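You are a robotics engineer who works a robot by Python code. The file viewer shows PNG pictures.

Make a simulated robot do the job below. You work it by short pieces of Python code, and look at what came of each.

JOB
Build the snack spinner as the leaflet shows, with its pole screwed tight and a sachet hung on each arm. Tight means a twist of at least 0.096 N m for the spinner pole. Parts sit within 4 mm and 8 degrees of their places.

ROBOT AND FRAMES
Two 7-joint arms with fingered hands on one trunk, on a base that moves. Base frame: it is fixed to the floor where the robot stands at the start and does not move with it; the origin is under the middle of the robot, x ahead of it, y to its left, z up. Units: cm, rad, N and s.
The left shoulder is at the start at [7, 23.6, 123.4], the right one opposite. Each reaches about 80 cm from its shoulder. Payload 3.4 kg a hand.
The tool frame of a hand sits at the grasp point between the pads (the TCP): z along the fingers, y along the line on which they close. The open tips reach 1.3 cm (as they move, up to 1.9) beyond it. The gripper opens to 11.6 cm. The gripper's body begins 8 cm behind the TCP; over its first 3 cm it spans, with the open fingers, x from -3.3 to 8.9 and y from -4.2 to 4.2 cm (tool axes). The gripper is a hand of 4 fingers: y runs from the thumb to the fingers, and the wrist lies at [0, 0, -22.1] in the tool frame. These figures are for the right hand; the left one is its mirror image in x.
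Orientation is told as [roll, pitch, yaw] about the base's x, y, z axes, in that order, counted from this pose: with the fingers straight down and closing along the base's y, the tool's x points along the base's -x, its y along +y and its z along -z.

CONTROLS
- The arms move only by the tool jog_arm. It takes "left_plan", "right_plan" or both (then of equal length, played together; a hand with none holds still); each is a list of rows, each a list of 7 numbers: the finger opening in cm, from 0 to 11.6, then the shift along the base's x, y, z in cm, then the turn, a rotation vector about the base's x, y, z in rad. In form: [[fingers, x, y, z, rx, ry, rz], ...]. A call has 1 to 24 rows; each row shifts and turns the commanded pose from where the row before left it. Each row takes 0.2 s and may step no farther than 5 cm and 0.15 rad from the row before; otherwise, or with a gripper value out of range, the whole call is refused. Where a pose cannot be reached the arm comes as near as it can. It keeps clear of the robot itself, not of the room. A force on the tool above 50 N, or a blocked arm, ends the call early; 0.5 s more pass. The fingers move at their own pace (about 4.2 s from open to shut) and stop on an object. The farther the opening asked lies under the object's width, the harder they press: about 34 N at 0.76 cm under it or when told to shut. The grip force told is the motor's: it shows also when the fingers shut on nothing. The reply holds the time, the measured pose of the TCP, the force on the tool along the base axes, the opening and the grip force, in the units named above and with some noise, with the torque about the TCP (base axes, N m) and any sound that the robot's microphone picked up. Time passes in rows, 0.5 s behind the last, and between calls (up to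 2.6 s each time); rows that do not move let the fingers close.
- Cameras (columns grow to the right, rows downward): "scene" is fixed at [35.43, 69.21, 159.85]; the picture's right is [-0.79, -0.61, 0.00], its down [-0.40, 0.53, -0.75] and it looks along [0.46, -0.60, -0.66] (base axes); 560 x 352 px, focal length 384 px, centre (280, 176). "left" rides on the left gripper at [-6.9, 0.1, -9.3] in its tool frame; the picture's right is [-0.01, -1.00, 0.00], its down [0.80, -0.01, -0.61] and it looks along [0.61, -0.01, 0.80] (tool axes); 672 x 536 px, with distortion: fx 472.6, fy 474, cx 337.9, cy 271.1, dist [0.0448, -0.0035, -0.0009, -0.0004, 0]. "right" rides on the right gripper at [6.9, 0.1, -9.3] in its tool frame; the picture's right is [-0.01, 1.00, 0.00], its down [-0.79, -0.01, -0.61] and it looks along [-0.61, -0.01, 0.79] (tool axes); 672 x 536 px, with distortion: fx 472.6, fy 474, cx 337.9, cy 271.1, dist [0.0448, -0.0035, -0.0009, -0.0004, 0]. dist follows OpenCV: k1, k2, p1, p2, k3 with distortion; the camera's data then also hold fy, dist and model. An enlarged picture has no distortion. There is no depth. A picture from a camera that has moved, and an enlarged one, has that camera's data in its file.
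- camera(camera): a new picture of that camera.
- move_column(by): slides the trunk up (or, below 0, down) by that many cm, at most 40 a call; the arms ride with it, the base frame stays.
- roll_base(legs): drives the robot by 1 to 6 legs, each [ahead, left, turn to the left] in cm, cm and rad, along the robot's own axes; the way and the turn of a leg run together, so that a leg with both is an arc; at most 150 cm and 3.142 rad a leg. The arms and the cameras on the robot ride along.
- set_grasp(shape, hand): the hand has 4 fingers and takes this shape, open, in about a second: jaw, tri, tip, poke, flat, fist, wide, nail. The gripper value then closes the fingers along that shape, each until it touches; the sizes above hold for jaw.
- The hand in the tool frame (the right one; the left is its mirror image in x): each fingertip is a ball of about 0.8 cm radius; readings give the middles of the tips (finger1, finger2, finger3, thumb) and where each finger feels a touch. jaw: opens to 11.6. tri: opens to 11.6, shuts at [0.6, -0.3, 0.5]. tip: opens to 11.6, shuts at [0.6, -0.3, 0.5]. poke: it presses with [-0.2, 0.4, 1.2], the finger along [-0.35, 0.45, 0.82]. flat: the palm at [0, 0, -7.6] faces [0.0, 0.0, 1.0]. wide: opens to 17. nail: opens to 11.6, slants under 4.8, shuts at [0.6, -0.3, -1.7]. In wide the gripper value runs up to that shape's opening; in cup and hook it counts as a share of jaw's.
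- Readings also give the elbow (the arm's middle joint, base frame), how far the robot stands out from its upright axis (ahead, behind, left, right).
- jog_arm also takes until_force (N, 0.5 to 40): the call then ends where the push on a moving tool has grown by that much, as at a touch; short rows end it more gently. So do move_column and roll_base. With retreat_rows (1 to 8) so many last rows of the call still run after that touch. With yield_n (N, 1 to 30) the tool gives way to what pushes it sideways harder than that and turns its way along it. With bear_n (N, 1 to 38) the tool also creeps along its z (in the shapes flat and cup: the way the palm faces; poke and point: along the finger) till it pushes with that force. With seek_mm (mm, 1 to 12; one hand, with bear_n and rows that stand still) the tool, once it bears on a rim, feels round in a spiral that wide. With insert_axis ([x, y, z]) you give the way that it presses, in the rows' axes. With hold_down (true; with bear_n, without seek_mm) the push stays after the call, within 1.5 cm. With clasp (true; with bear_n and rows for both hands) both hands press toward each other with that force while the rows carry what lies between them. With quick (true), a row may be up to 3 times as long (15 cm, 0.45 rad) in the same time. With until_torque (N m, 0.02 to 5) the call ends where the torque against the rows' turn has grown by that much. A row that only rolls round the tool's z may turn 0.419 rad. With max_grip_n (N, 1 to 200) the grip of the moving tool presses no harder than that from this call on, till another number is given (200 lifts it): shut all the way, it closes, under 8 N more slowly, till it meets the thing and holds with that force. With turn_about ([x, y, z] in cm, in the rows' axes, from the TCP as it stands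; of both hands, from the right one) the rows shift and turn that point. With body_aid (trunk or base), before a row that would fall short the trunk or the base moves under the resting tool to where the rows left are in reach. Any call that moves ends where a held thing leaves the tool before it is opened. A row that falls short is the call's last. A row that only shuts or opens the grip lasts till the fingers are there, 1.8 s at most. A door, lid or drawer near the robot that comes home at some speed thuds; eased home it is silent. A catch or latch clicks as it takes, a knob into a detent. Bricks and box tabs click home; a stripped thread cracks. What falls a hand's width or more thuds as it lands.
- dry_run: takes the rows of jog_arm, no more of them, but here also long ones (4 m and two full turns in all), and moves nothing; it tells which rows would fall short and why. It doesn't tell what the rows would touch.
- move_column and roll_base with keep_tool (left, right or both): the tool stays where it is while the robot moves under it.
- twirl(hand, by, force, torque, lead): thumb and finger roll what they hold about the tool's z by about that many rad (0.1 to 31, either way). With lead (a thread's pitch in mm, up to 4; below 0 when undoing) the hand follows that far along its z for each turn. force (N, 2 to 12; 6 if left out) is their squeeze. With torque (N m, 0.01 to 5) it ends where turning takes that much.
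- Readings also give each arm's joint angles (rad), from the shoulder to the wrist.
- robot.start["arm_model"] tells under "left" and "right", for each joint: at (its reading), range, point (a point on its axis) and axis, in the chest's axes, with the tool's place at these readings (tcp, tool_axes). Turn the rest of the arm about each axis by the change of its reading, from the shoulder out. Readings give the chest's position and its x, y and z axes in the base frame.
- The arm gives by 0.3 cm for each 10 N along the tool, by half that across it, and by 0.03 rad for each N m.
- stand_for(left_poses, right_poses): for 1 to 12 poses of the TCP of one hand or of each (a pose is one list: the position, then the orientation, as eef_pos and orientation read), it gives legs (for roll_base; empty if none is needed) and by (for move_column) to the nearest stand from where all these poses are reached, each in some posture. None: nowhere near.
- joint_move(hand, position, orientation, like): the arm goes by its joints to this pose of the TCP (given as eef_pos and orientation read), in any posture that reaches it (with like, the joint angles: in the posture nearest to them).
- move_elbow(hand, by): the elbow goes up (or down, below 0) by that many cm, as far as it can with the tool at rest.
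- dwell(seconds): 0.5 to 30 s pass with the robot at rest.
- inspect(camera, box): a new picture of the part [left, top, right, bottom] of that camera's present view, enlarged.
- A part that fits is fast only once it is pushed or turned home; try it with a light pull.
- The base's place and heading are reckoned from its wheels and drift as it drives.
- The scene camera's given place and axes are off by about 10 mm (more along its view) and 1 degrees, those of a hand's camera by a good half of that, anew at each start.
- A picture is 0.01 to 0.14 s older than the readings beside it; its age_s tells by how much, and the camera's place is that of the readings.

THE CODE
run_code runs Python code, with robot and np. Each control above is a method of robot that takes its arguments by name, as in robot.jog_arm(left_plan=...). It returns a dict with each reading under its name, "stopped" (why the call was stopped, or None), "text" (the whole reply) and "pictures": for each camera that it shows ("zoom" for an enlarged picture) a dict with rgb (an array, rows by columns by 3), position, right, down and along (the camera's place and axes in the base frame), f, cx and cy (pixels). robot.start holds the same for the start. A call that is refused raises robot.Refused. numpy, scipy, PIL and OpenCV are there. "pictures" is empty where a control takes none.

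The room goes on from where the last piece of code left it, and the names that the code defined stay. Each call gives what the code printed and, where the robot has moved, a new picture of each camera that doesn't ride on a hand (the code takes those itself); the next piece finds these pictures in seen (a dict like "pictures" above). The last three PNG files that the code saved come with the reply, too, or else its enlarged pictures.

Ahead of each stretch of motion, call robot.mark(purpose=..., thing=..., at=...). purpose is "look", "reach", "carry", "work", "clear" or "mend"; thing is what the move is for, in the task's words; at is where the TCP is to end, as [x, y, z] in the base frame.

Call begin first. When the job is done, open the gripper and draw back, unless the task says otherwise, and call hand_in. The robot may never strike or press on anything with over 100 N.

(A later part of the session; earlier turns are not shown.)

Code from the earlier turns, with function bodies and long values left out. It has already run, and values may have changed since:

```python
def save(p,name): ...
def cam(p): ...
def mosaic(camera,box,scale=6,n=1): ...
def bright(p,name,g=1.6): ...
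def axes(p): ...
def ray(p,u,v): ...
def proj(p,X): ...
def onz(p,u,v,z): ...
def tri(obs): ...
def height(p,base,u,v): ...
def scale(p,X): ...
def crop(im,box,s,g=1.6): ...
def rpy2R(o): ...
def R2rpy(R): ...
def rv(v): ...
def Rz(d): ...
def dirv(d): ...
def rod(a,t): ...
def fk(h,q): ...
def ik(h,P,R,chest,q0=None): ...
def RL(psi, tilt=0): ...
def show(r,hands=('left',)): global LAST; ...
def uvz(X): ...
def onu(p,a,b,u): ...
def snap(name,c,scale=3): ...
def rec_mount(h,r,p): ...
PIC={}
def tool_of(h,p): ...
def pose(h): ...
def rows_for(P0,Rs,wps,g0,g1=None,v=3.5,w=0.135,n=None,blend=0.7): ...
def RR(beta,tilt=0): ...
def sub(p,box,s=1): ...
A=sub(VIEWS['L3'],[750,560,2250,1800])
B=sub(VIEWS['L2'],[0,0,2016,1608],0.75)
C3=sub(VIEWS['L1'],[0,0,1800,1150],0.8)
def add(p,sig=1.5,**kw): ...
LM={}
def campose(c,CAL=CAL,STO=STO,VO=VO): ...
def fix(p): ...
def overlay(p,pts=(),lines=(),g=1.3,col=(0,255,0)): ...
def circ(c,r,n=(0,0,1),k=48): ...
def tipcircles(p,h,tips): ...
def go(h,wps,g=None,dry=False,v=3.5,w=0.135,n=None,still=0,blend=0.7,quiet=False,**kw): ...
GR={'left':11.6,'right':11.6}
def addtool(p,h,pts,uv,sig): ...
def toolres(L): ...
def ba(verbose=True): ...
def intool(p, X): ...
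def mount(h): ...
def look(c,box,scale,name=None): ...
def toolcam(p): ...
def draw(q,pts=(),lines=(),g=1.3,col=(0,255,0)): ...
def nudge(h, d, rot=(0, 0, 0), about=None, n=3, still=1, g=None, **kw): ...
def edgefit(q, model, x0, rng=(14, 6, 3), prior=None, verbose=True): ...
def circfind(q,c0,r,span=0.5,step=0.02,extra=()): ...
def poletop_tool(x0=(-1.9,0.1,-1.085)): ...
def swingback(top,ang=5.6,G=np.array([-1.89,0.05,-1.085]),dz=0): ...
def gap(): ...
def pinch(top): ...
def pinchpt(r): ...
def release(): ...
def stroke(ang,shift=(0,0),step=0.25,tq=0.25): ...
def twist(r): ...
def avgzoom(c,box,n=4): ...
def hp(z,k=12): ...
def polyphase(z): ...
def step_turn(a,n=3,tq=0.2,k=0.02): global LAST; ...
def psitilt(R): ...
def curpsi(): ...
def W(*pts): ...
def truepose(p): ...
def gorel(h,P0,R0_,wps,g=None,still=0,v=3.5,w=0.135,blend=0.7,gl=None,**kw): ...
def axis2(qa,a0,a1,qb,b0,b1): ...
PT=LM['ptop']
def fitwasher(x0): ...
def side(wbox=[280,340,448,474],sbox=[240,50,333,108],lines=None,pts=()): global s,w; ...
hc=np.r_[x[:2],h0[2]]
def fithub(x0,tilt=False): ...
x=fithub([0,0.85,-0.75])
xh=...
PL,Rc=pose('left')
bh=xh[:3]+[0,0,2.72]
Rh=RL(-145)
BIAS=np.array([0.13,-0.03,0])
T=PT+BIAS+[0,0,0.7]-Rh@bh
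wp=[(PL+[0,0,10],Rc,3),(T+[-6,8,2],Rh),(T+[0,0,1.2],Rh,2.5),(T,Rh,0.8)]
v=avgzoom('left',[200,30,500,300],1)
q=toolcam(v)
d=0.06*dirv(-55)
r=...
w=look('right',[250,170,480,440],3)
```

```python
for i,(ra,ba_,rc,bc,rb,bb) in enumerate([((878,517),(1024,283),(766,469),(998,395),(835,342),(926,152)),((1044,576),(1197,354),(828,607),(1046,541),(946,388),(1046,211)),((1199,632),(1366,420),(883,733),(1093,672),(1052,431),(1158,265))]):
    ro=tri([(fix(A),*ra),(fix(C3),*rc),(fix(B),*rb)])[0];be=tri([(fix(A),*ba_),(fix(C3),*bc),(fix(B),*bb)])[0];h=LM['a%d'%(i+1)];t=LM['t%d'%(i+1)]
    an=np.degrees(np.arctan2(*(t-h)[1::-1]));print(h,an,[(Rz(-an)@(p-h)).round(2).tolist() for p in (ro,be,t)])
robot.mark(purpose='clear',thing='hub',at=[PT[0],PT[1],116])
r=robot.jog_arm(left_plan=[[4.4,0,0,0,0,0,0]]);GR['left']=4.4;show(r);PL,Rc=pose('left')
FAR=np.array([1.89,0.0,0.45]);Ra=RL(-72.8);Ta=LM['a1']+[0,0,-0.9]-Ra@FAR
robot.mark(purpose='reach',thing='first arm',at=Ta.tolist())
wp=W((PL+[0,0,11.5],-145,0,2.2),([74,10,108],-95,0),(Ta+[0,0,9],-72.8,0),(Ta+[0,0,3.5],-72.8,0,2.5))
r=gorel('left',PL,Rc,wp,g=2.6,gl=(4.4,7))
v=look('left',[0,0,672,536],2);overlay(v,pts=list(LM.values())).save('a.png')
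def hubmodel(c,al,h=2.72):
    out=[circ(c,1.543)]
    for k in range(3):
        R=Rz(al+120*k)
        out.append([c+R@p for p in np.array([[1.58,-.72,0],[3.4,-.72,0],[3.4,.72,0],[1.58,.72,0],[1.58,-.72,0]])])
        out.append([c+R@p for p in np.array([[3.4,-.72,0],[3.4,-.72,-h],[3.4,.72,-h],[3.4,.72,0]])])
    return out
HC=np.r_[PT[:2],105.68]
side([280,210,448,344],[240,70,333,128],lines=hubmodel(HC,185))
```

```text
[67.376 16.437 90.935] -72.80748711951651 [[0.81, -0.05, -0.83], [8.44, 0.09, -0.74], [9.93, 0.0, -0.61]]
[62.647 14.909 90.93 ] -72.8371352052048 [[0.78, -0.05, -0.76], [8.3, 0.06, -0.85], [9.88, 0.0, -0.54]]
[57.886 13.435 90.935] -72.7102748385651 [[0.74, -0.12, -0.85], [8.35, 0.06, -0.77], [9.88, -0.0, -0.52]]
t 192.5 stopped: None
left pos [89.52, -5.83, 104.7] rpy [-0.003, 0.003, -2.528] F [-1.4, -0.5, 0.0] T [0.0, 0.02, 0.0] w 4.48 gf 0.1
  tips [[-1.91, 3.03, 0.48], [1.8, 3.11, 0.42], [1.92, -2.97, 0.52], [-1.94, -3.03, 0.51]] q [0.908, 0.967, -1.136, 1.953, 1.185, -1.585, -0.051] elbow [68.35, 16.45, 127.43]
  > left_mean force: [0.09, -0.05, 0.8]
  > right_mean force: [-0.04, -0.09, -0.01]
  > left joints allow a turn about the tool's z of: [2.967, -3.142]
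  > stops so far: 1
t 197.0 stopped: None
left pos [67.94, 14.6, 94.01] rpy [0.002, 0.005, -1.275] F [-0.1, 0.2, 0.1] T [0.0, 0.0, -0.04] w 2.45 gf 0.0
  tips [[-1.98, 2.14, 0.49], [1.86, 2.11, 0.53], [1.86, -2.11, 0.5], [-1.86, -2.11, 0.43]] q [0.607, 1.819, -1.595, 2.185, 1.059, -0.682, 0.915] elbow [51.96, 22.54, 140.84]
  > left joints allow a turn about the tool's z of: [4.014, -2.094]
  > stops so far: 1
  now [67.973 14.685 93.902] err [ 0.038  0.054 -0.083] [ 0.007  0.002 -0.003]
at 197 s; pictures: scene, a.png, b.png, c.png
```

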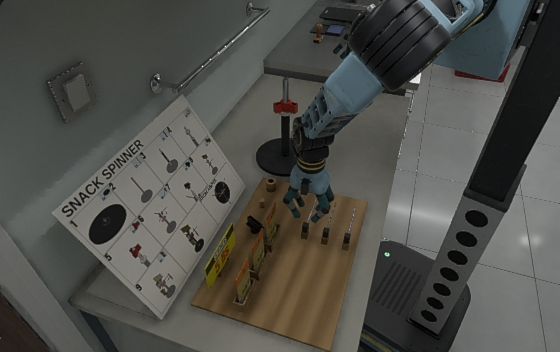

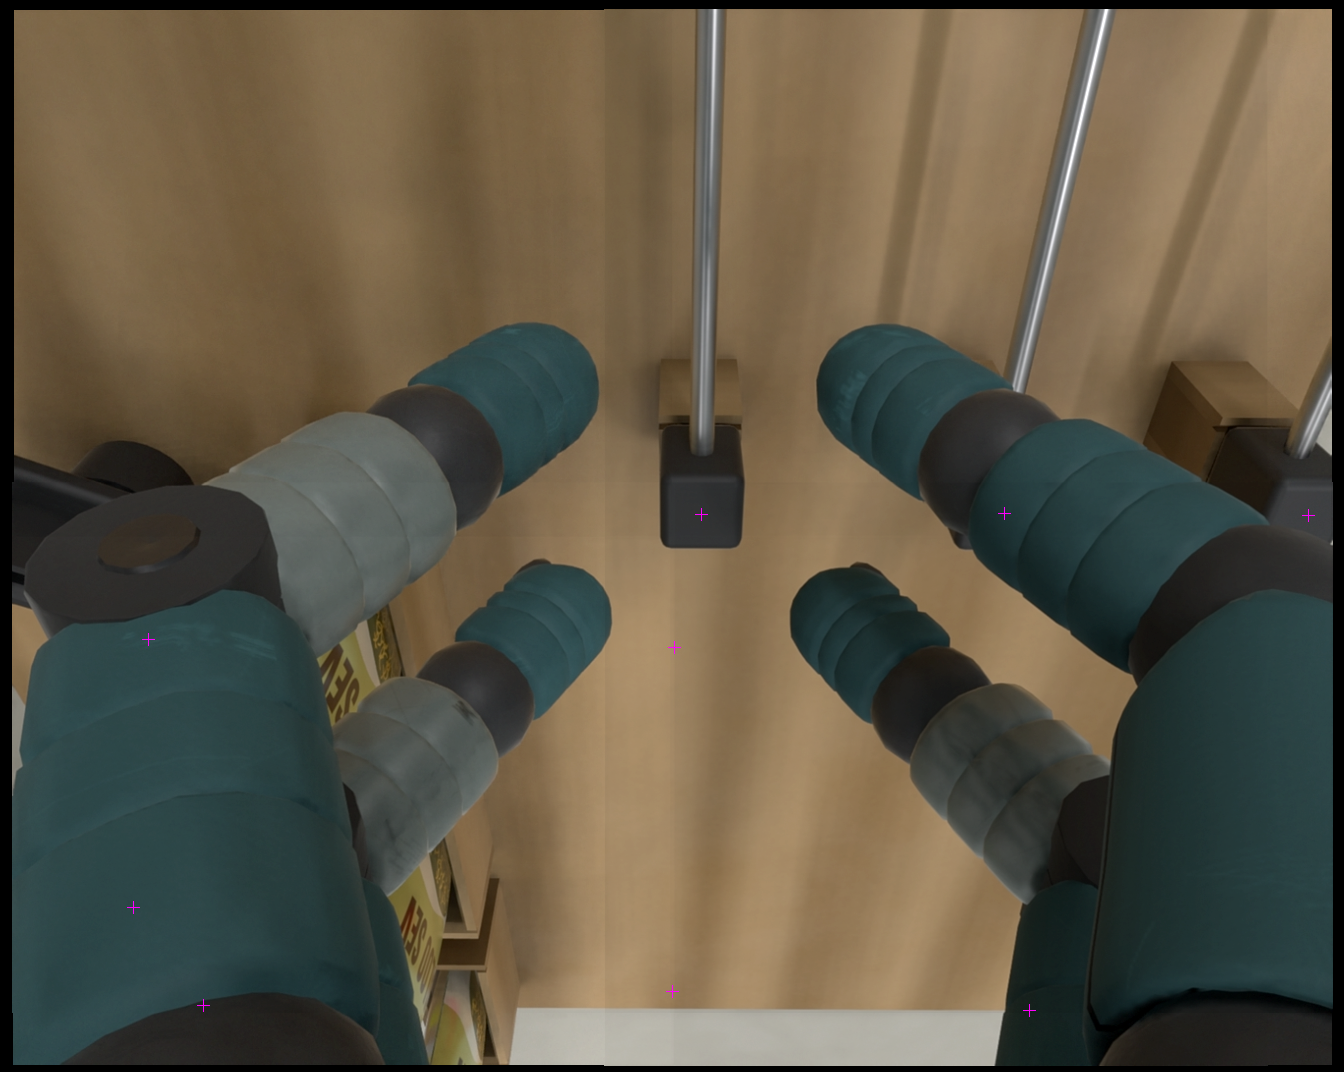

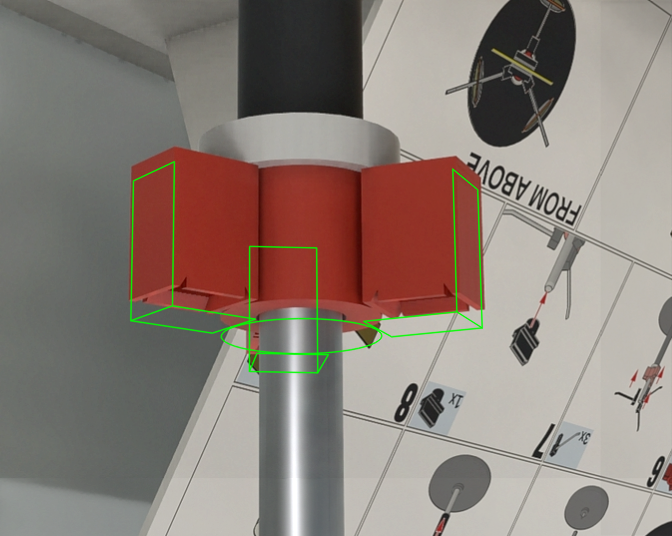

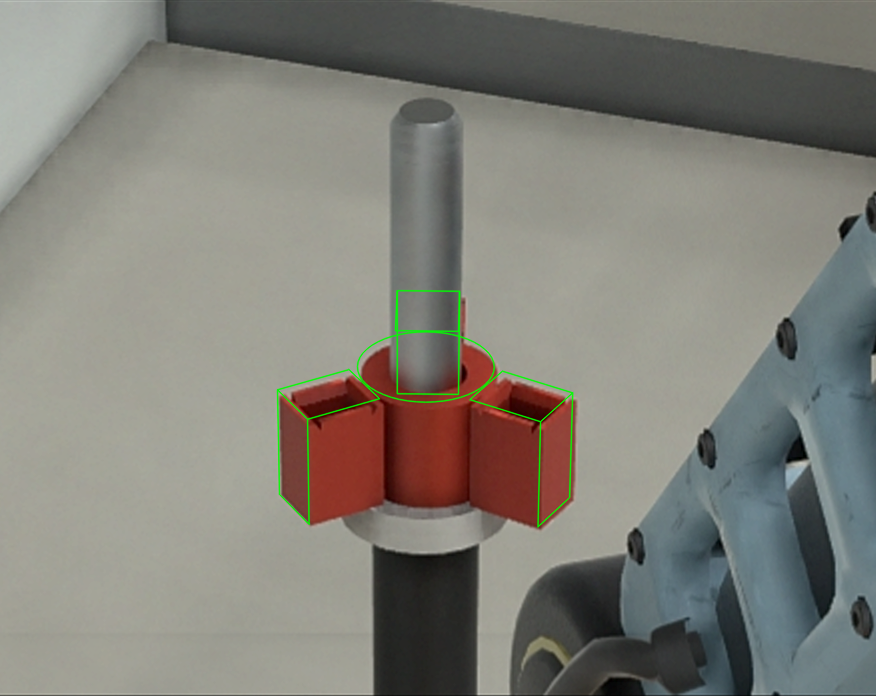

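```python
def box3(c,sx,sy,z0,z1,R=np.eye(3)):
    sq=lambda z:[np.array(c)+R@np.array([a*sx/2,b*sy/2,z]) for a,b in [(-1,-1),(1,-1),(1,1),(-1,1),(-1,-1)]]
    return [sq(z0),sq(z1)]+[[a,b] for a,b in zip(sq(z0),sq(z1))]
q=toolcam(v);h0=intool(v,LM['a1']);hc=onz(q,702,513,h0[2]);rd=onz(q,711,12,h0[2]+0.8);print(h0,hc,rd,'width',83*scale(q,hc))
yawerr=np.arctan2(-(rd-hc)[1],-(rd-hc)[0]);print(yawerr)
HEAD=np.array([1.89,0.0,-0.37])
PL,Rc=pose('left')
r=nudge('left',Rc@(hc-HEAD),[0,0,-yawerr],about=Rc@HEAD,n=5,still=0,g=2.2)
def armpic(name='a.png',H=HEAD):
    z=avgzoom('left',[182,90,518,358],1);q=toolcam(z);draw(q,lines=box3(H,1.4,1.4,0,0)+[[H+[-0.7,0,0.8],H+[-8,0,0.8]]]+box3(H,1.1,0.75,4.0,4.0),g=1.6).save(name);return q
q=armpic()
```

```text
[ 1.829 -0.059  2.98 ] [ 1.805 -0.07   2.98 ] [-5.323 -0.017  3.78 ] width 1.3620014174925614
-0.007358799682519395
t 198.7 stopped: None
left pos [67.82, 14.64, 90.59] rpy [0.003, 0.004, -1.266] F [0.0, 0.0, -0.9] T [0.03, -0.02, 0.02] w 2.15 gf 0.0
  tips [[-1.84, 1.91, 0.49], [1.89, 1.92, 0.53], [1.93, -1.88, 0.5], [-1.88, -1.97, 0.43]] q [0.579, 1.712, -1.632, 2.089, 0.984, -0.635, 0.986] elbow [53.11, 22.95, 138.18]
  > left joints allow a turn about the tool's z of: [4.014, -2.094]
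  > stops so far: 1
  now [68.041 14.49  90.563]
at 199 s; pictures: scene, a.png
```

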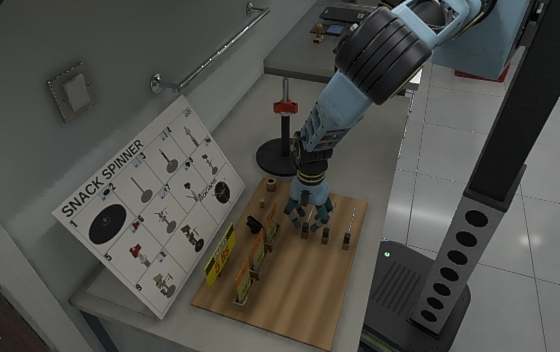

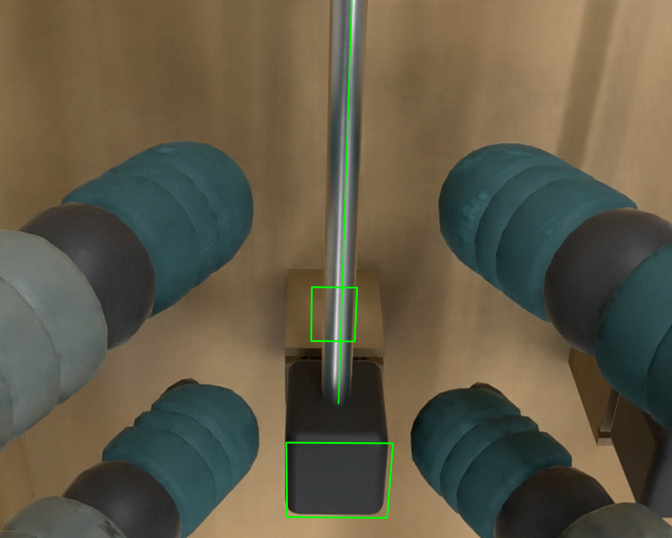

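```python
def sock(al,r=2.5): return np.r_[PT[:2],105.55]+r*dirv(al)
def carry_arm(al,name):
    global T
    r=robot.jog_arm(left_plan=[[0,0,0,0,0,0,0]]*2,max_grip_n=20);GR['left']=0;show(r)
    PL,Rc=pose('left');R=RL(al);T=sock(al)+BIAS+[0,0,4.6]-R@HEAD
    robot.mark(purpose='carry',thing=name,at=(T-[0,0,2.8]).tolist())
    a,t=curpsi()
    wp=W((PL+[0,0,3.2],a,t,1.1),(PL+[2,-2,15],a,0),(T+0.6*dirv(al)+[-5,5,8.5],al,0),(T+0.6*dirv(al)+[0,0,8.0],al,0,2.5),(T+[0,0,1.5],al,0,2),(T,al,0,0.8))
    return wp
wp=carry_arm(-55,'first arm');q=armpic()
r=go('left',wp)
q=armpic()
side([260,210,428,420],[240,55,333,128],lines=box3(sock(-55),1.2,.85,0,4.6,Rz(-55)))
```

```text
t 200.6 stopped: None
left pos [67.83, 14.52, 90.72] rpy [0.003, -0.009, -1.272] F [0.4, 1.4, 3.6] T [-0.46, -0.14, -0.04] w 0.51 gf 19.9
  tips [[-1.88, 0.48, 0.3], [1.92, 1.16, 0.5], [1.88, -1.24, 0.4], [-1.88, -0.18, 0.1]] q [0.579, 1.721, -1.632, 2.087, 1.004, -0.62, 0.963] elbow [52.82, 23.08, 138.43]
  > left_mean force: [0.04, 0.12, 1.24]
  > left_touch: [-, [1.99, 0.7, 0.51], [1.83, -0.69, 0.39], -]
  > right_mean force: [0.18, -0.04, 0.01]
  > left joints allow a turn about the tool's z of: [4.014, -2.094]
  > stops so far: 1
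t 205.9 stopped: None
left pos [92.35, -9.74, 109.55] rpy [-0.002, 0.007, -0.956] F [0.7, -0.5, -0.1] T [-0.02, -0.03, 0.0] w 0.37 gf 20.0
  tips [[-1.94, 0.68, 0.45], [1.92, 1.16, 0.5], [1.88, -1.24, 0.4], [-1.88, -0.18, 0.1]] q [1.131, 0.827, -1.223, 1.861, 1.293, -1.672, 1.587] elbow [72.71, 13.83, 129.88]
  > left_touch: [-, [1.88, 0.71, 0.53], [1.89, -0.71, 0.51], -]
  > left joints allow a turn about the tool's z of: [4.538, -1.396]
  > stops so far: 1
  now [ 92.374  -9.647 109.711] err [ 0.006  0.141 -0.069] [0.005 0.006 0.003]
at 206 s; pictures: scene, a.png, b.png, c.png
```

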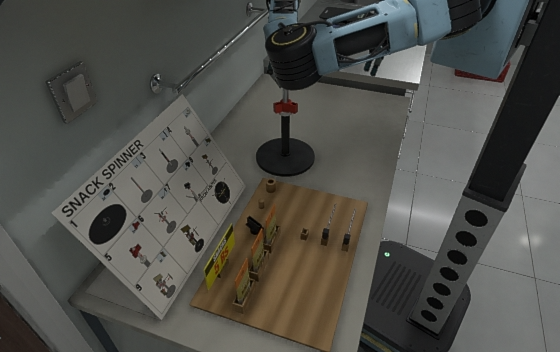

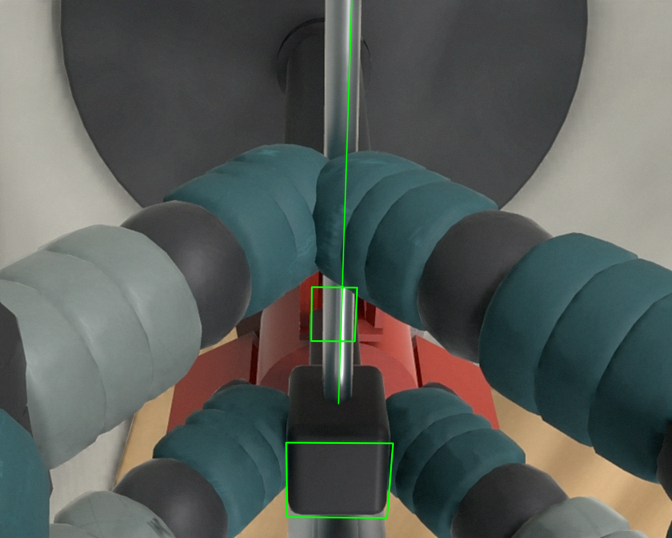

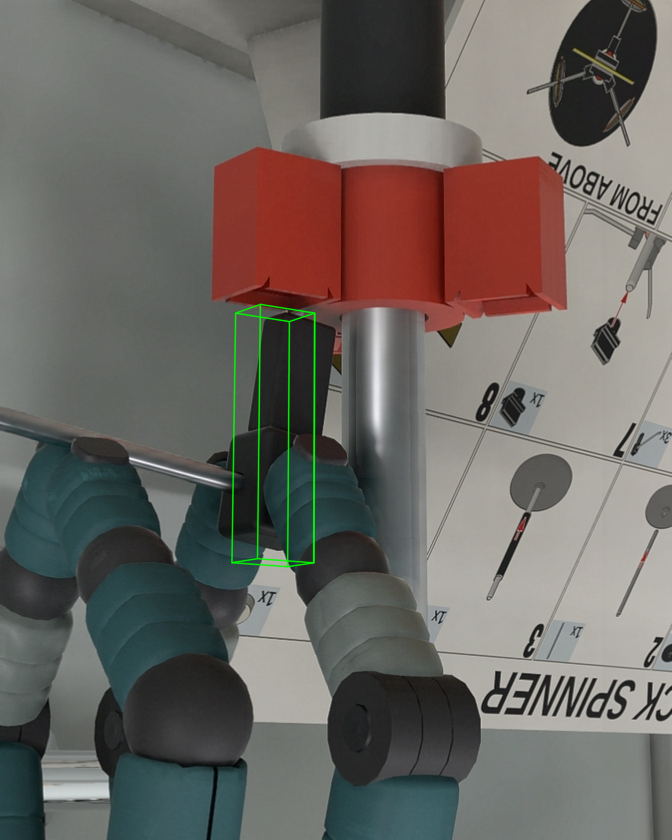

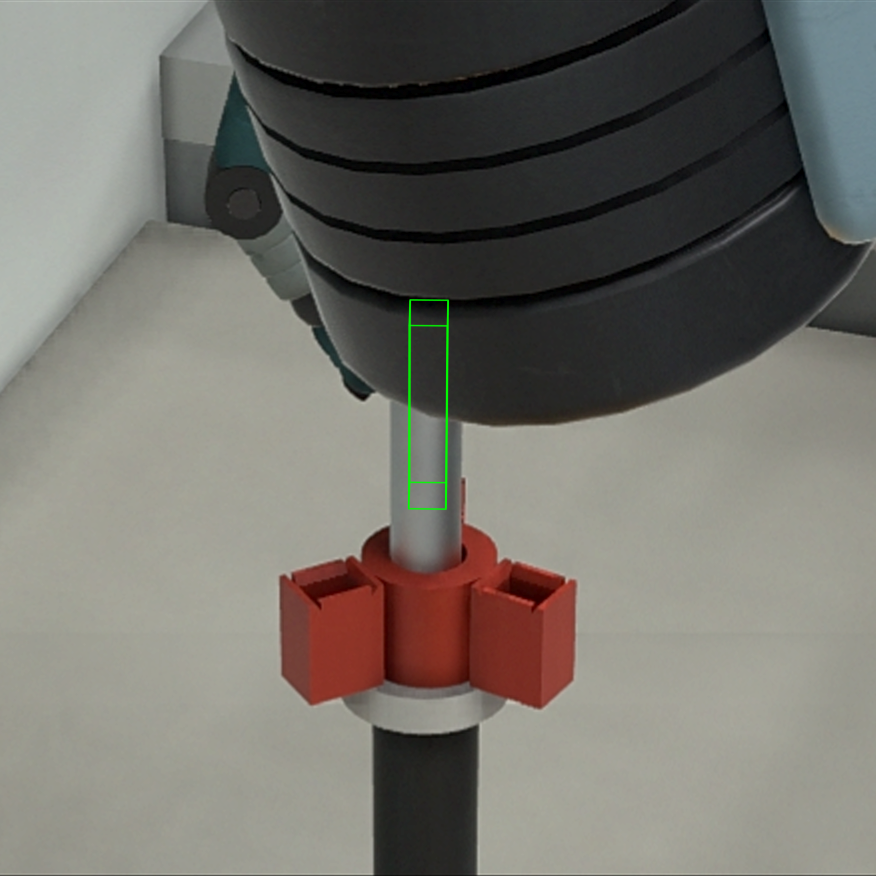

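```python
def onplane(q,u,v_,P,n):
    o,d=ray(q,u,v_);return o+d*((np.array(P)-o)@n)/(d@n)
al=-55;fw=fix(w);n=dirv(al+90)
def rz(X,al): return (Rz(-al)@(X-np.r_[PT[:2],0])).round(2)
a_=onplane(fw,236,481,PT,n);b_=onplane(fw,0,416,PT,n);th=np.arctan2(a_[2]-b_[2],np.linalg.norm((a_-b_)[:2]));print(rz(a_,al),rz(b_,al),np.degrees(th))
# near side faces
pe=[onplane(fw,*p,PT-0.4*n,n) for p in [(291,313),(336,327),(277,425),(322,434)]];so=[onplane(fw,*p,PT-0.72*n,n) for p in [(256,285),(341,301)]]
print([rz(p,al) for p in pe],[rz(p,al) for p in so])
pb=(pe[0]+pe[1])/2+0.4*n;sc=(so[0]+so[1])/2+0.72*n+0.06*dirv(al);print(rz(pb,al),rz(sc,al))
```

```text
[  3.29   0.   108.75] [  7.95  -0.   108.06] 8.476408238334537
[array([  2.4 ,  -0.4 , 105.62]), array([  1.39,  -0.4 , 105.75]), array([  2.69,  -0.4 , 107.74]), array([  1.7,  -0.4, 107.8])] [array([  3.38,  -0.72, 105.29]), array([  1.5 ,  -0.72, 105.33])]
[  1.89   0.   105.69] [  2.5    0.   105.31]
at 206 s; pictures: none, as the robot has not moved
```

```python
PL,Rc=pose('left');pegT=HEAD+[0,0,0.8]+3.2*np.array([np.sin(0.145),0,np.cos(0.145)])
r=nudge('left',0.6*dirv(al)-0.08*n,-0.145*n+[0,0,-0.012],about=Rc@pegT,n=4,still=1)
q=armpic();side([260,210,428,400],[240,70,333,128],lines=box3(sock(-55)-[0,0,.24],1.2,.85,0,4.6,Rz(-55)))
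```

```text
t 207.0 stopped: None
left pos [92.35, -9.89, 109.98] rpy [0.005, -0.133, -0.969] F [0.2, 0.1, 0.0] T [-0.03, -0.01, -0.02] w 0.37 gf 20.2
  tips [[-1.94, 0.68, 0.45], [1.92, 1.16, 0.5], [1.88, -1.24, 0.4], [-1.88, -0.18, 0.1]] q [1.077, 0.93, -1.175, 1.957, 1.295, -1.534, 1.564] elbow [70.69, 15.58, 129.66]
  > left_touch: [-, [1.83, 0.73, 0.48], [1.86, -0.71, 0.43], -]
  > left joints allow a turn about the tool's z of: [4.538, -1.396]
  > stops so far: 1
  now [ 92.373  -9.857 109.947]
at 207 s; pictures: scene, a.png, b.png, c.png
```

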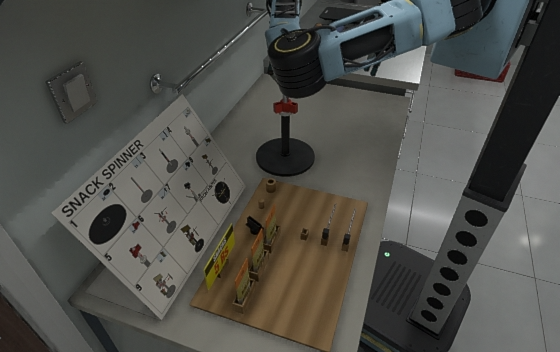

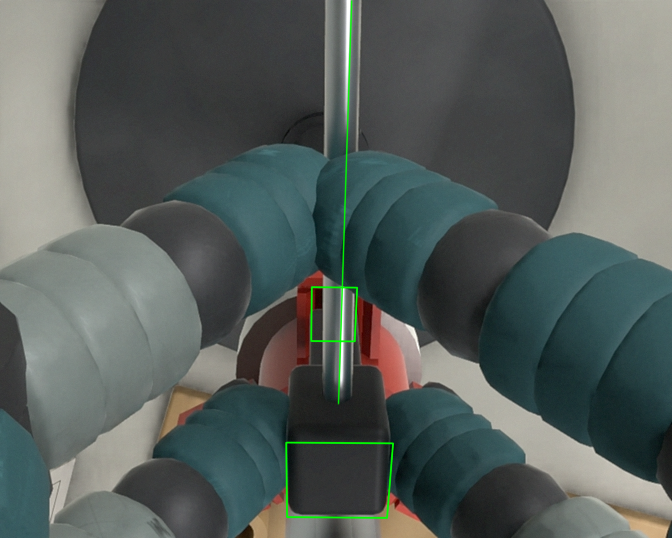

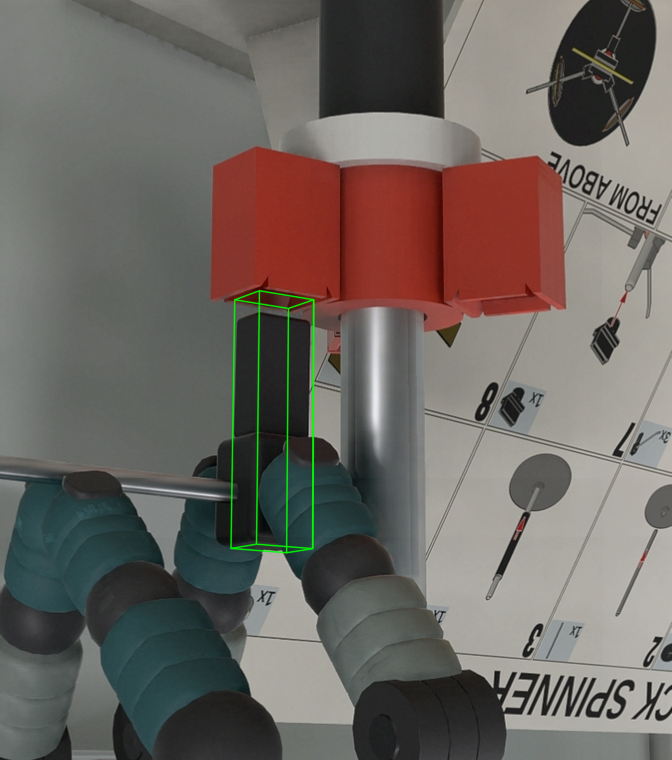

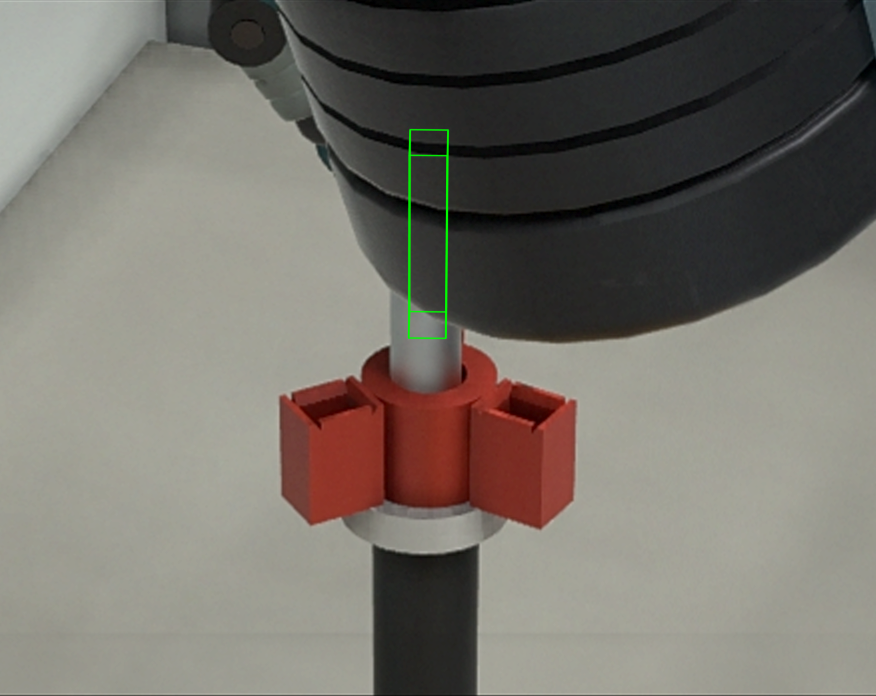

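```python
d=-0.04*n
r=robot.jog_arm(left_plan=[[0,d[0],d[1],-0.2,0,0,0]]+[[0,0,0,-0.3,0,0,0]]*7+[[0,0,0,-0.12,0,0,0]]*7,until_force=6);show(r);print(pose('left')[0])
q=armpic();side([230,210,428,400],[240,70,333,128],lines=[])
```

```text
t 210.6 stopped: stopped in row 15 (left hand): the force on the tool changed by as much as was asked; the commanded pose now lies on the row's line, as far along as the tool got
left pos [92.21, -9.89, 107.3] rpy [0.003, -0.129, -0.969] F [0.6, -0.3, 2.3] T [0.05, 0.06, 0.0] w 0.38 gf 20.0
  tips [[-1.94, 0.68, 0.45], [1.92, 1.16, 0.5], [1.88, -1.24, 0.4], [-1.88, -0.18, 0.1]] q [1.03, 0.922, -1.199, 1.934, 1.246, -1.484, 1.553] elbow [70.75, 15.71, 129.17]
  > left_touch: [-, [1.85, 0.75, 0.52], [1.82, -0.65, 0.43], -]
  > left joints allow a turn about the tool's z of: [4.538, -1.745]
  > stops so far: 1
  > stopped in row 15 (left hand): the force on the tool changed by as much as was asked; the commanded pose now lies on the row's line, as far along as the tool got
[ 92.253  -9.89  107.206]
at 211 s; pictures: scene, a.png, b.png, c.png
```

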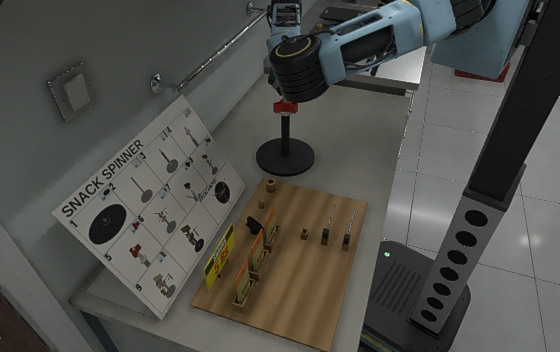

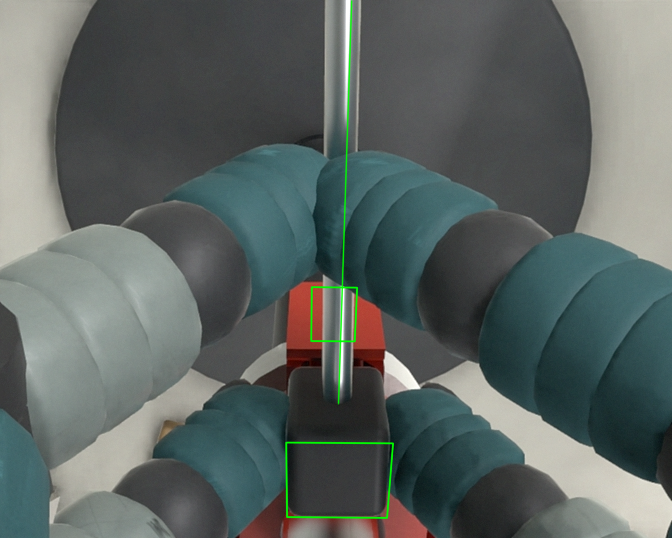

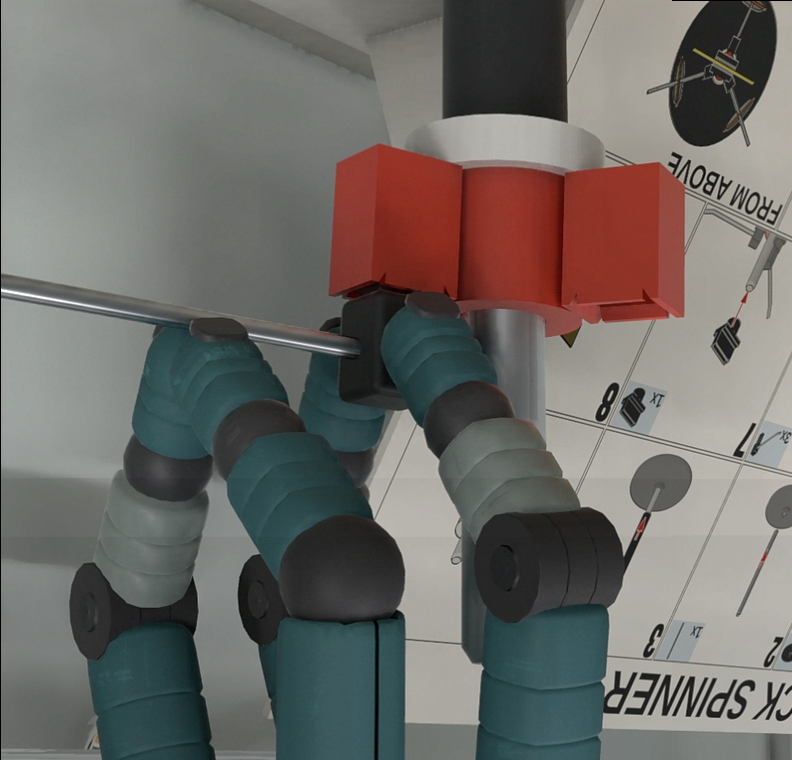

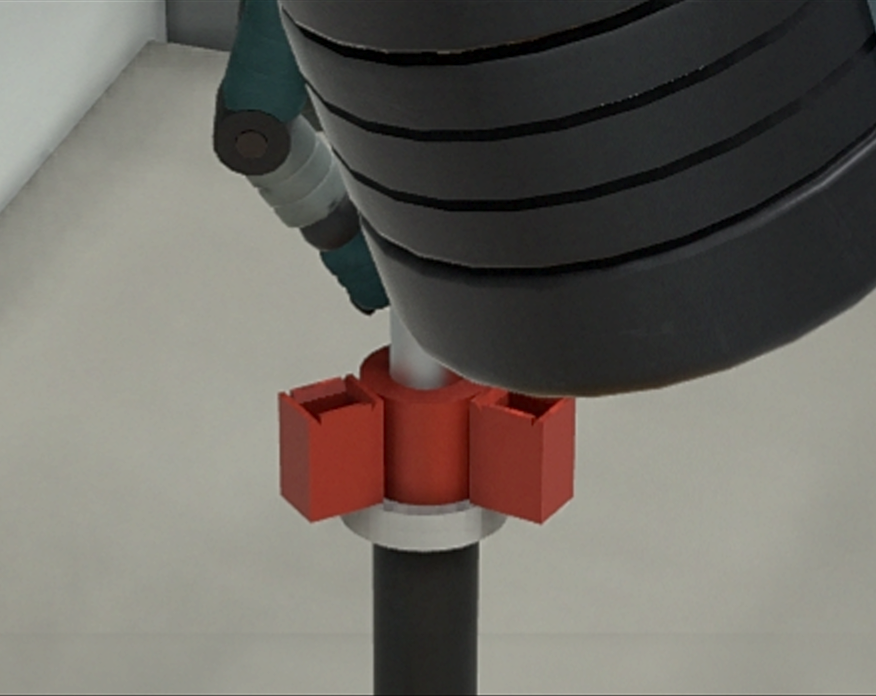

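```python
def to_arm(k,name,prev):
    global Ta,v
    robot.mark(purpose='clear',thing=prev,at=(pose('left')[0]+[0,0,8]).tolist())
    r=robot.jog_arm(left_plan=[[2.6,0,0,0,0,0,0]]);GR['left']=2.6;show(r);PL,Rc=pose('left');a,t=curpsi()
    Ra=RL(-72.8,-12);Ta=LM[k]+[0,0,-0.8]-Ra@FAR
    robot.mark(purpose='reach',thing=name,at=Ta.tolist())
    wp=W((PL+[0,0,8.5]+0.4*dirv(a),a,t,2),([74,7,114],-72.8+(a+72.8)*0.2,-12),(Ta+[0,0,9],-72.8,-12),(Ta+[0,0,3.5],-72.8,-12,2.5))
    r=gorel('left',PL,Rc,wp,g=2.6)
    v=look('left',[182,0,518,400],2);overlay(v,pts=[LM[k]]).save('a.png')
to_arm('a2','second arm','first arm')
side([170,210,448,344],[240,60,333,128],lines=hubmodel(HC-[0,0,.25],185))
```

```text
t 212.0 stopped: None
left pos [92.3, -9.87, 107.16] rpy [0.003, -0.131, -0.969] F [-0.4, -0.8, 0.0] T [0.02, 0.0, 0.02] w 2.56 gf 0.0
  tips [[-1.85, 2.1, 0.54], [1.94, 2.06, 0.49], [1.93, -2.09, 0.48], [-1.94, -2.07, 0.53]] q [1.028, 0.925, -1.199, 1.936, 1.244, -1.478, 1.552] elbow [70.39, 15.78, 128.81]
  > left_mean force: [-0.02, -0.18, 1.18]
  > right_mean force: [0.14, 0.08, -0.27]
  > left joints allow a turn about the tool's z of: [4.538, -1.745]
  > stops so far: 1
t 217.2 stopped: None
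left pos [63.28, 13.4, 94.37] rpy [0.003, -0.211, -1.275] F [-0.7, -0.3, 0.5] T [0.01, 0.0, -0.02] w 2.63 gf 0.1
  tips [[-1.85, 2.1, 0.54], [1.94, 2.06, 0.49], [1.93, -2.09, 0.48], [-1.89, -2.04, 0.46]] q [0.824, 1.979, -1.929, 2.178, 1.438, -0.447, 0.396] elbow [47.14, 21.71, 143.09]
  > left joints allow a turn about the tool's z of: [3.316, -2.618]
  > stops so far: 1
  now [63.32  13.374 94.488] err [0.154 0.142 0.025] [-0.004 -0.002 -0.003]
at 217 s; pictures: scene, a.png, b.png, c.png
```

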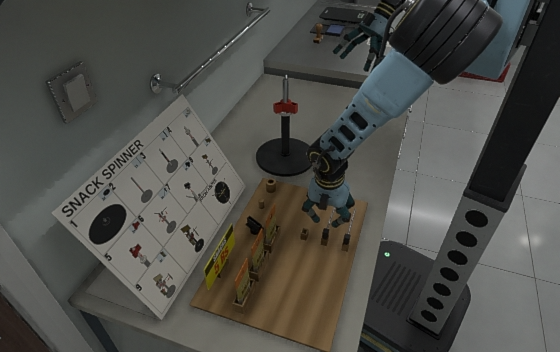

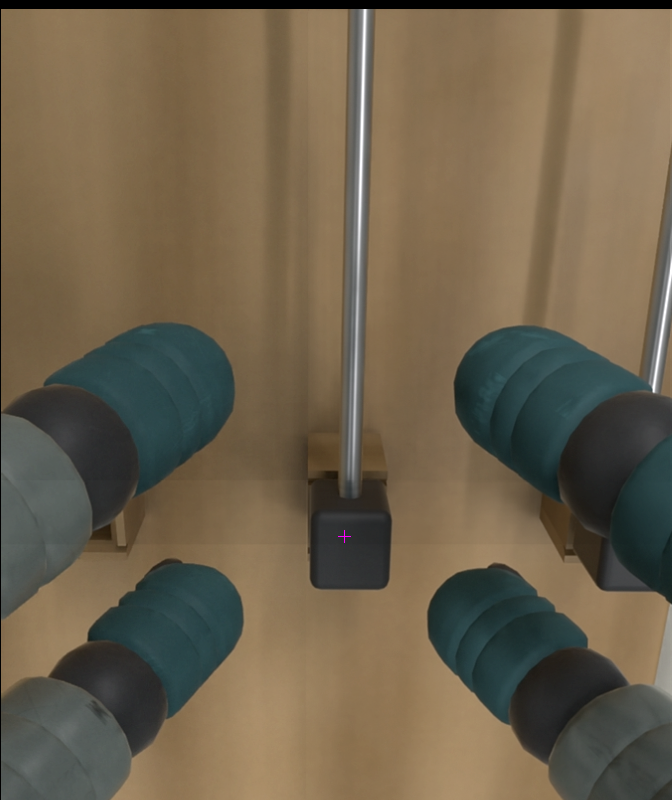

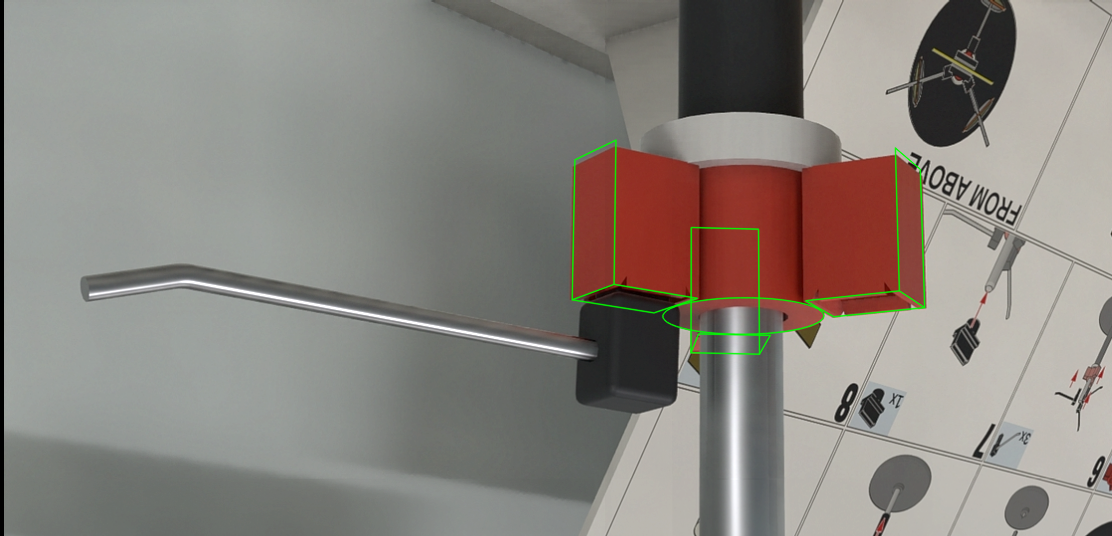

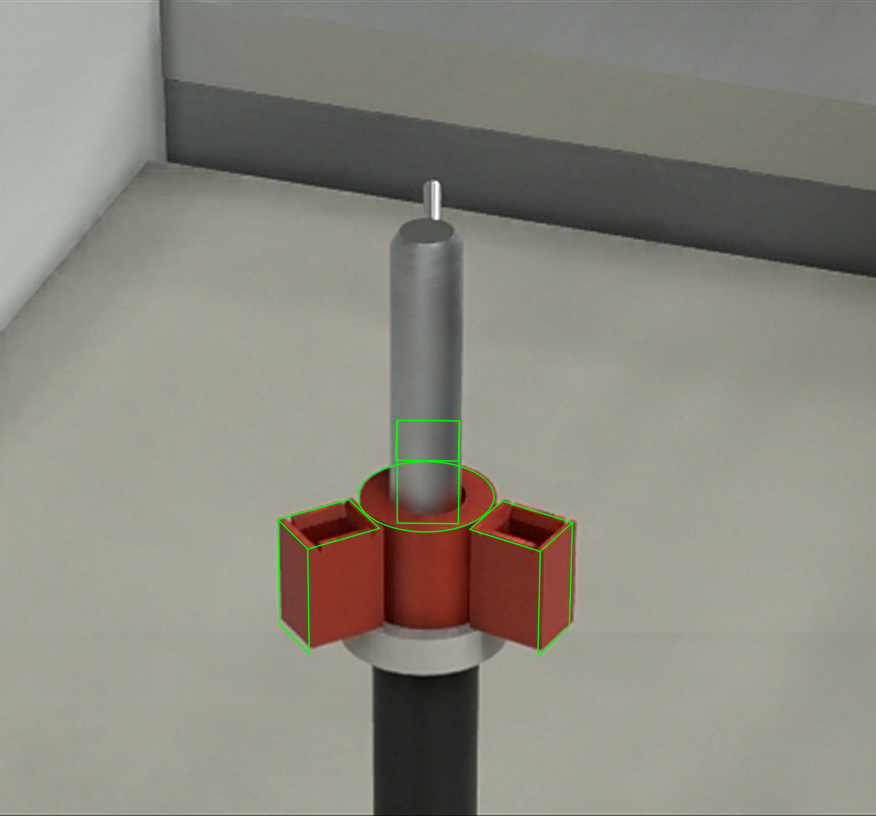

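```python
def grab_arm(k,px,rodpx):
    global HEAD2,upT,fwT
    q=toolcam(v);PL,Rc=pose('left');upT=RL(0,-12).T@[0,0,1];fwT=RL(0,-12).T@[1,0,0]
    h0=intool(v,LM[k]);hc=onplane(q,*px,h0,upT);rd=onplane(q,*rodpx,h0-0.8*upT,upT);print(h0,hc,'scale',scale(q,hc))
    yawerr=np.arctan2((rd-hc)[1],(rd-hc)@fwT);print('yaw',yawerr)
    HEAD2=FAR+0.85*upT
    nudge('left',Rc@(hc-HEAD2),[0,0,yawerr],about=Rc@HEAD2,n=5,still=0,g=2.2)
def armpic2(name='a.png',extra=[]):
    z=avgzoom('left',[182,110,518,378],1);q=toolcam(z);R=np.c_[fwT,[0,1,0],upT]
    draw(q,lines=box3(HEAD2,1.36,1.36,0,0,R)+[[HEAD2+R@[0.7,0,-0.8],HEAD2+R@[8,0,-0.8]]]+extra,g=1.6).save(name);return q
grab_arm('a2',(350.5,551),(361.5,12));q=armpic2('b.png')
r=robot.jog_arm(left_plan=[[0,0,0,0,0,0,0]]*2,max_grip_n=20);GR['left']=0;show(r);pose('left');q=armpic2()
```

```text
[ 2.383 -0.196  3.123] [ 2.656 -0.306  3.065] scale 0.01702655832314323
yaw 0.003466148063480565
t 218.8 stopped: None
left pos [62.95, 13.44, 91.0] rpy [0.003, -0.211, -1.275] F [0.7, 0.0, -0.3] T [0.01, 0.01, 0.0] w 2.1 gf 0.0
  tips [[-1.86, 1.93, 0.55], [1.87, 1.89, 0.54], [1.9, -1.82, 0.49], [-1.94, -1.87, 0.55]] q [0.805, 1.854, -1.998, 2.08, 1.356, -0.349, 0.485] elbow [49.19, 22.27, 140.11]
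  > left joints allow a turn about the tool's z of: [3.491, -2.618]
  > stops so far: 1
  now [62.815 13.371 90.948]
t 220.1 stopped: None
left pos [62.98, 13.45, 90.99] rpy [0.003, -0.211, -1.275] F [0.2, 1.0, 0.1] T [0.0, 0.01, 0.0] w 0.11 gf 3.1
  tips [[-1.93, 0.8, 0.41], [1.86, 1.3, 0.51], [1.94, -1.34, 0.51], [-1.89, -0.41, 0.44]] q [0.805, 1.854, -1.998, 2.08, 1.356, -0.349, 0.483] elbow [49.19, 22.27, 140.11]
  > left_mean force: [0.19, 0.05, 0.03]
  > left_touch: [-, [1.94, 0.7, 0.57], [2.01, -0.7, 0.38], -]
  > right_mean force: [0.03, 0.27, -0.01]
  > left joints allow a turn about the tool's z of: [3.491, -2.618]
  > stops so far: 1
at 220 s; pictures: scene, b.png, a.png
```

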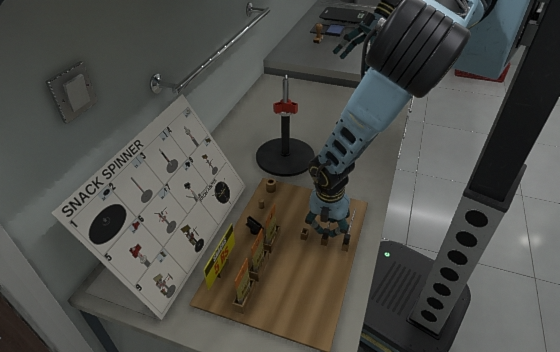

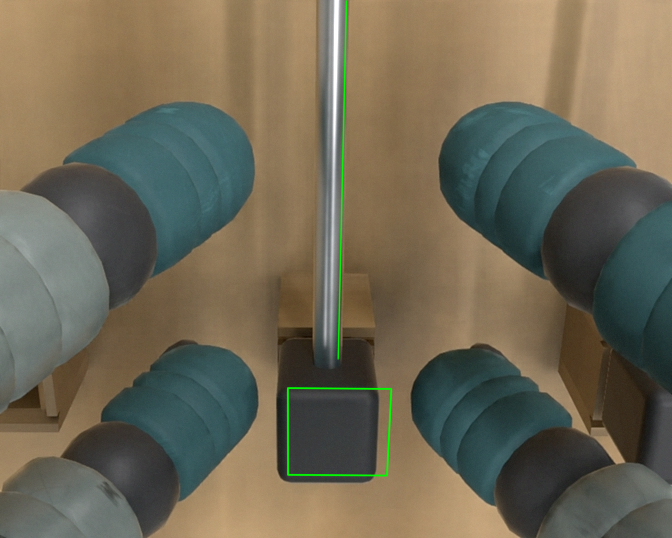

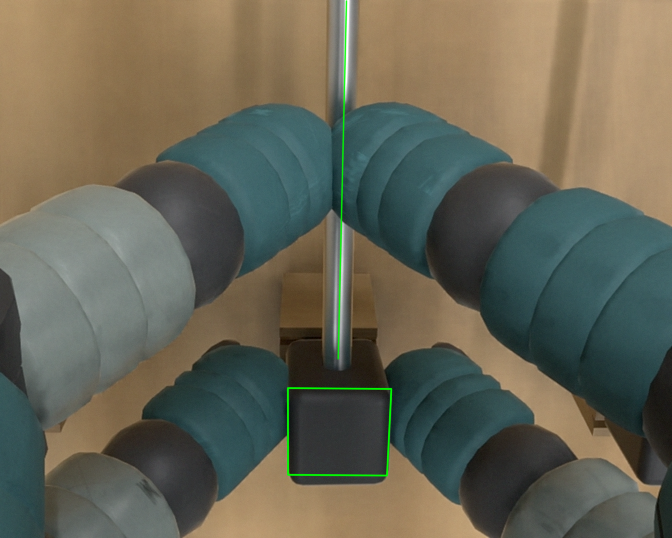

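```python
def sock(al,r=2.5): return np.r_[PT[:2],105.45]+r*dirv(al)
def carry_arm2(al,name,H,over=True):
    global T
    PL,Rc=pose('left');R=RL(al,-13.5);T=sock(al)+BIAS+[0,0,4.7]-R@H
    robot.mark(purpose='carry',thing=name,at=(T-[0,0,2.8]).tolist())
    a,t=curpsi()
    if over: wp=W((PL+[0,0,3.2],a,t,1.1),(PL+[3,-2,15],a-20,t),(T+[-5,3,8.5],al+25,t),(T+0.6*dirv(al)+[0,0,7.0],al,-13.5,2.5),(T+[0,0,1.5],al,-13.5,2),(T,al,-13.5,0.8))
    else: wp=W((PL+[0,0,3.2],a,t,1.1),(PL+[4,-2,15],a-20,t),(T+4*dirv(al)+[0,0,2.5],al,-13.5),(T+[0,0,1.5],al,-13.5,1.5),(T,al,-13.5,0.8))
    rows=[[0,0,0,0,0,0,0]]*2+rows_for(PL,Rc,wp,0,w=0.25)
    d=robot.dry_run(left_plan=rows_for(PL,Rc,wp,0,n=24))['text'];print(len(rows),d)
    if not d.startswith('every'): return
    for part in ([rows] if len(rows)<=24 else [rows[:-8],rows[-8:]] if len(rows)<=32 else [rows[:5],rows[5:-8],rows[-8:]]):
        r=robot.jog_arm(left_plan=part,quick=bool(max(np.linalg.norm(x[4:]) for x in part)>0.149))
        if r['stopped']: break
    show(r);print(pose('left')[0],T)
al=-295
carry_arm2(al,'second arm',HEAD2-0.1*fwT)
q=armpic2();side([280,210,448,420],[235,60,328,128],lines=box3(sock(al),1.2,.85,0,4.6,Rz(al)))
```

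```text
30 every row is in reach
left fingertips at the last pose, as now bent (base frame): [[91.9, -0.2, 110.3], [89.9, -3.4, 109.3], [92.3, -4.4, 109.3], [93.1, -0.8, 110.3]]
t 227.7 stopped: None
left pos [91.74, -2.46, 110.09] rpy [-0.002, -0.23, 1.138] F [-0.9, 0.8, -1.4] T [0.02, 0.0, 0.03] w 0.3 gf 2.9
  tips [[-1.93, 0.8, 0.41], [1.86, 1.3, 0.51], [1.94, -1.34, 0.51], [-1.89, -0.41, 0.44]] q [1.168, 0.988, -1.295, 1.998, 1.147, -1.719, -2.609] elbow [69.92, 16.71, 131.44]
  > left_touch: [-, [1.91, 0.68, 0.52], [1.91, -0.74, 0.36], -]
  > left joints allow a turn about the tool's z of: [0.349, -5.76]
  > stops so far: 1
[ 91.875  -2.357 110.121] [ 91.69   -2.245 110.182]
at 228 s; pictures: scene, a.png, b.png, c.png
```

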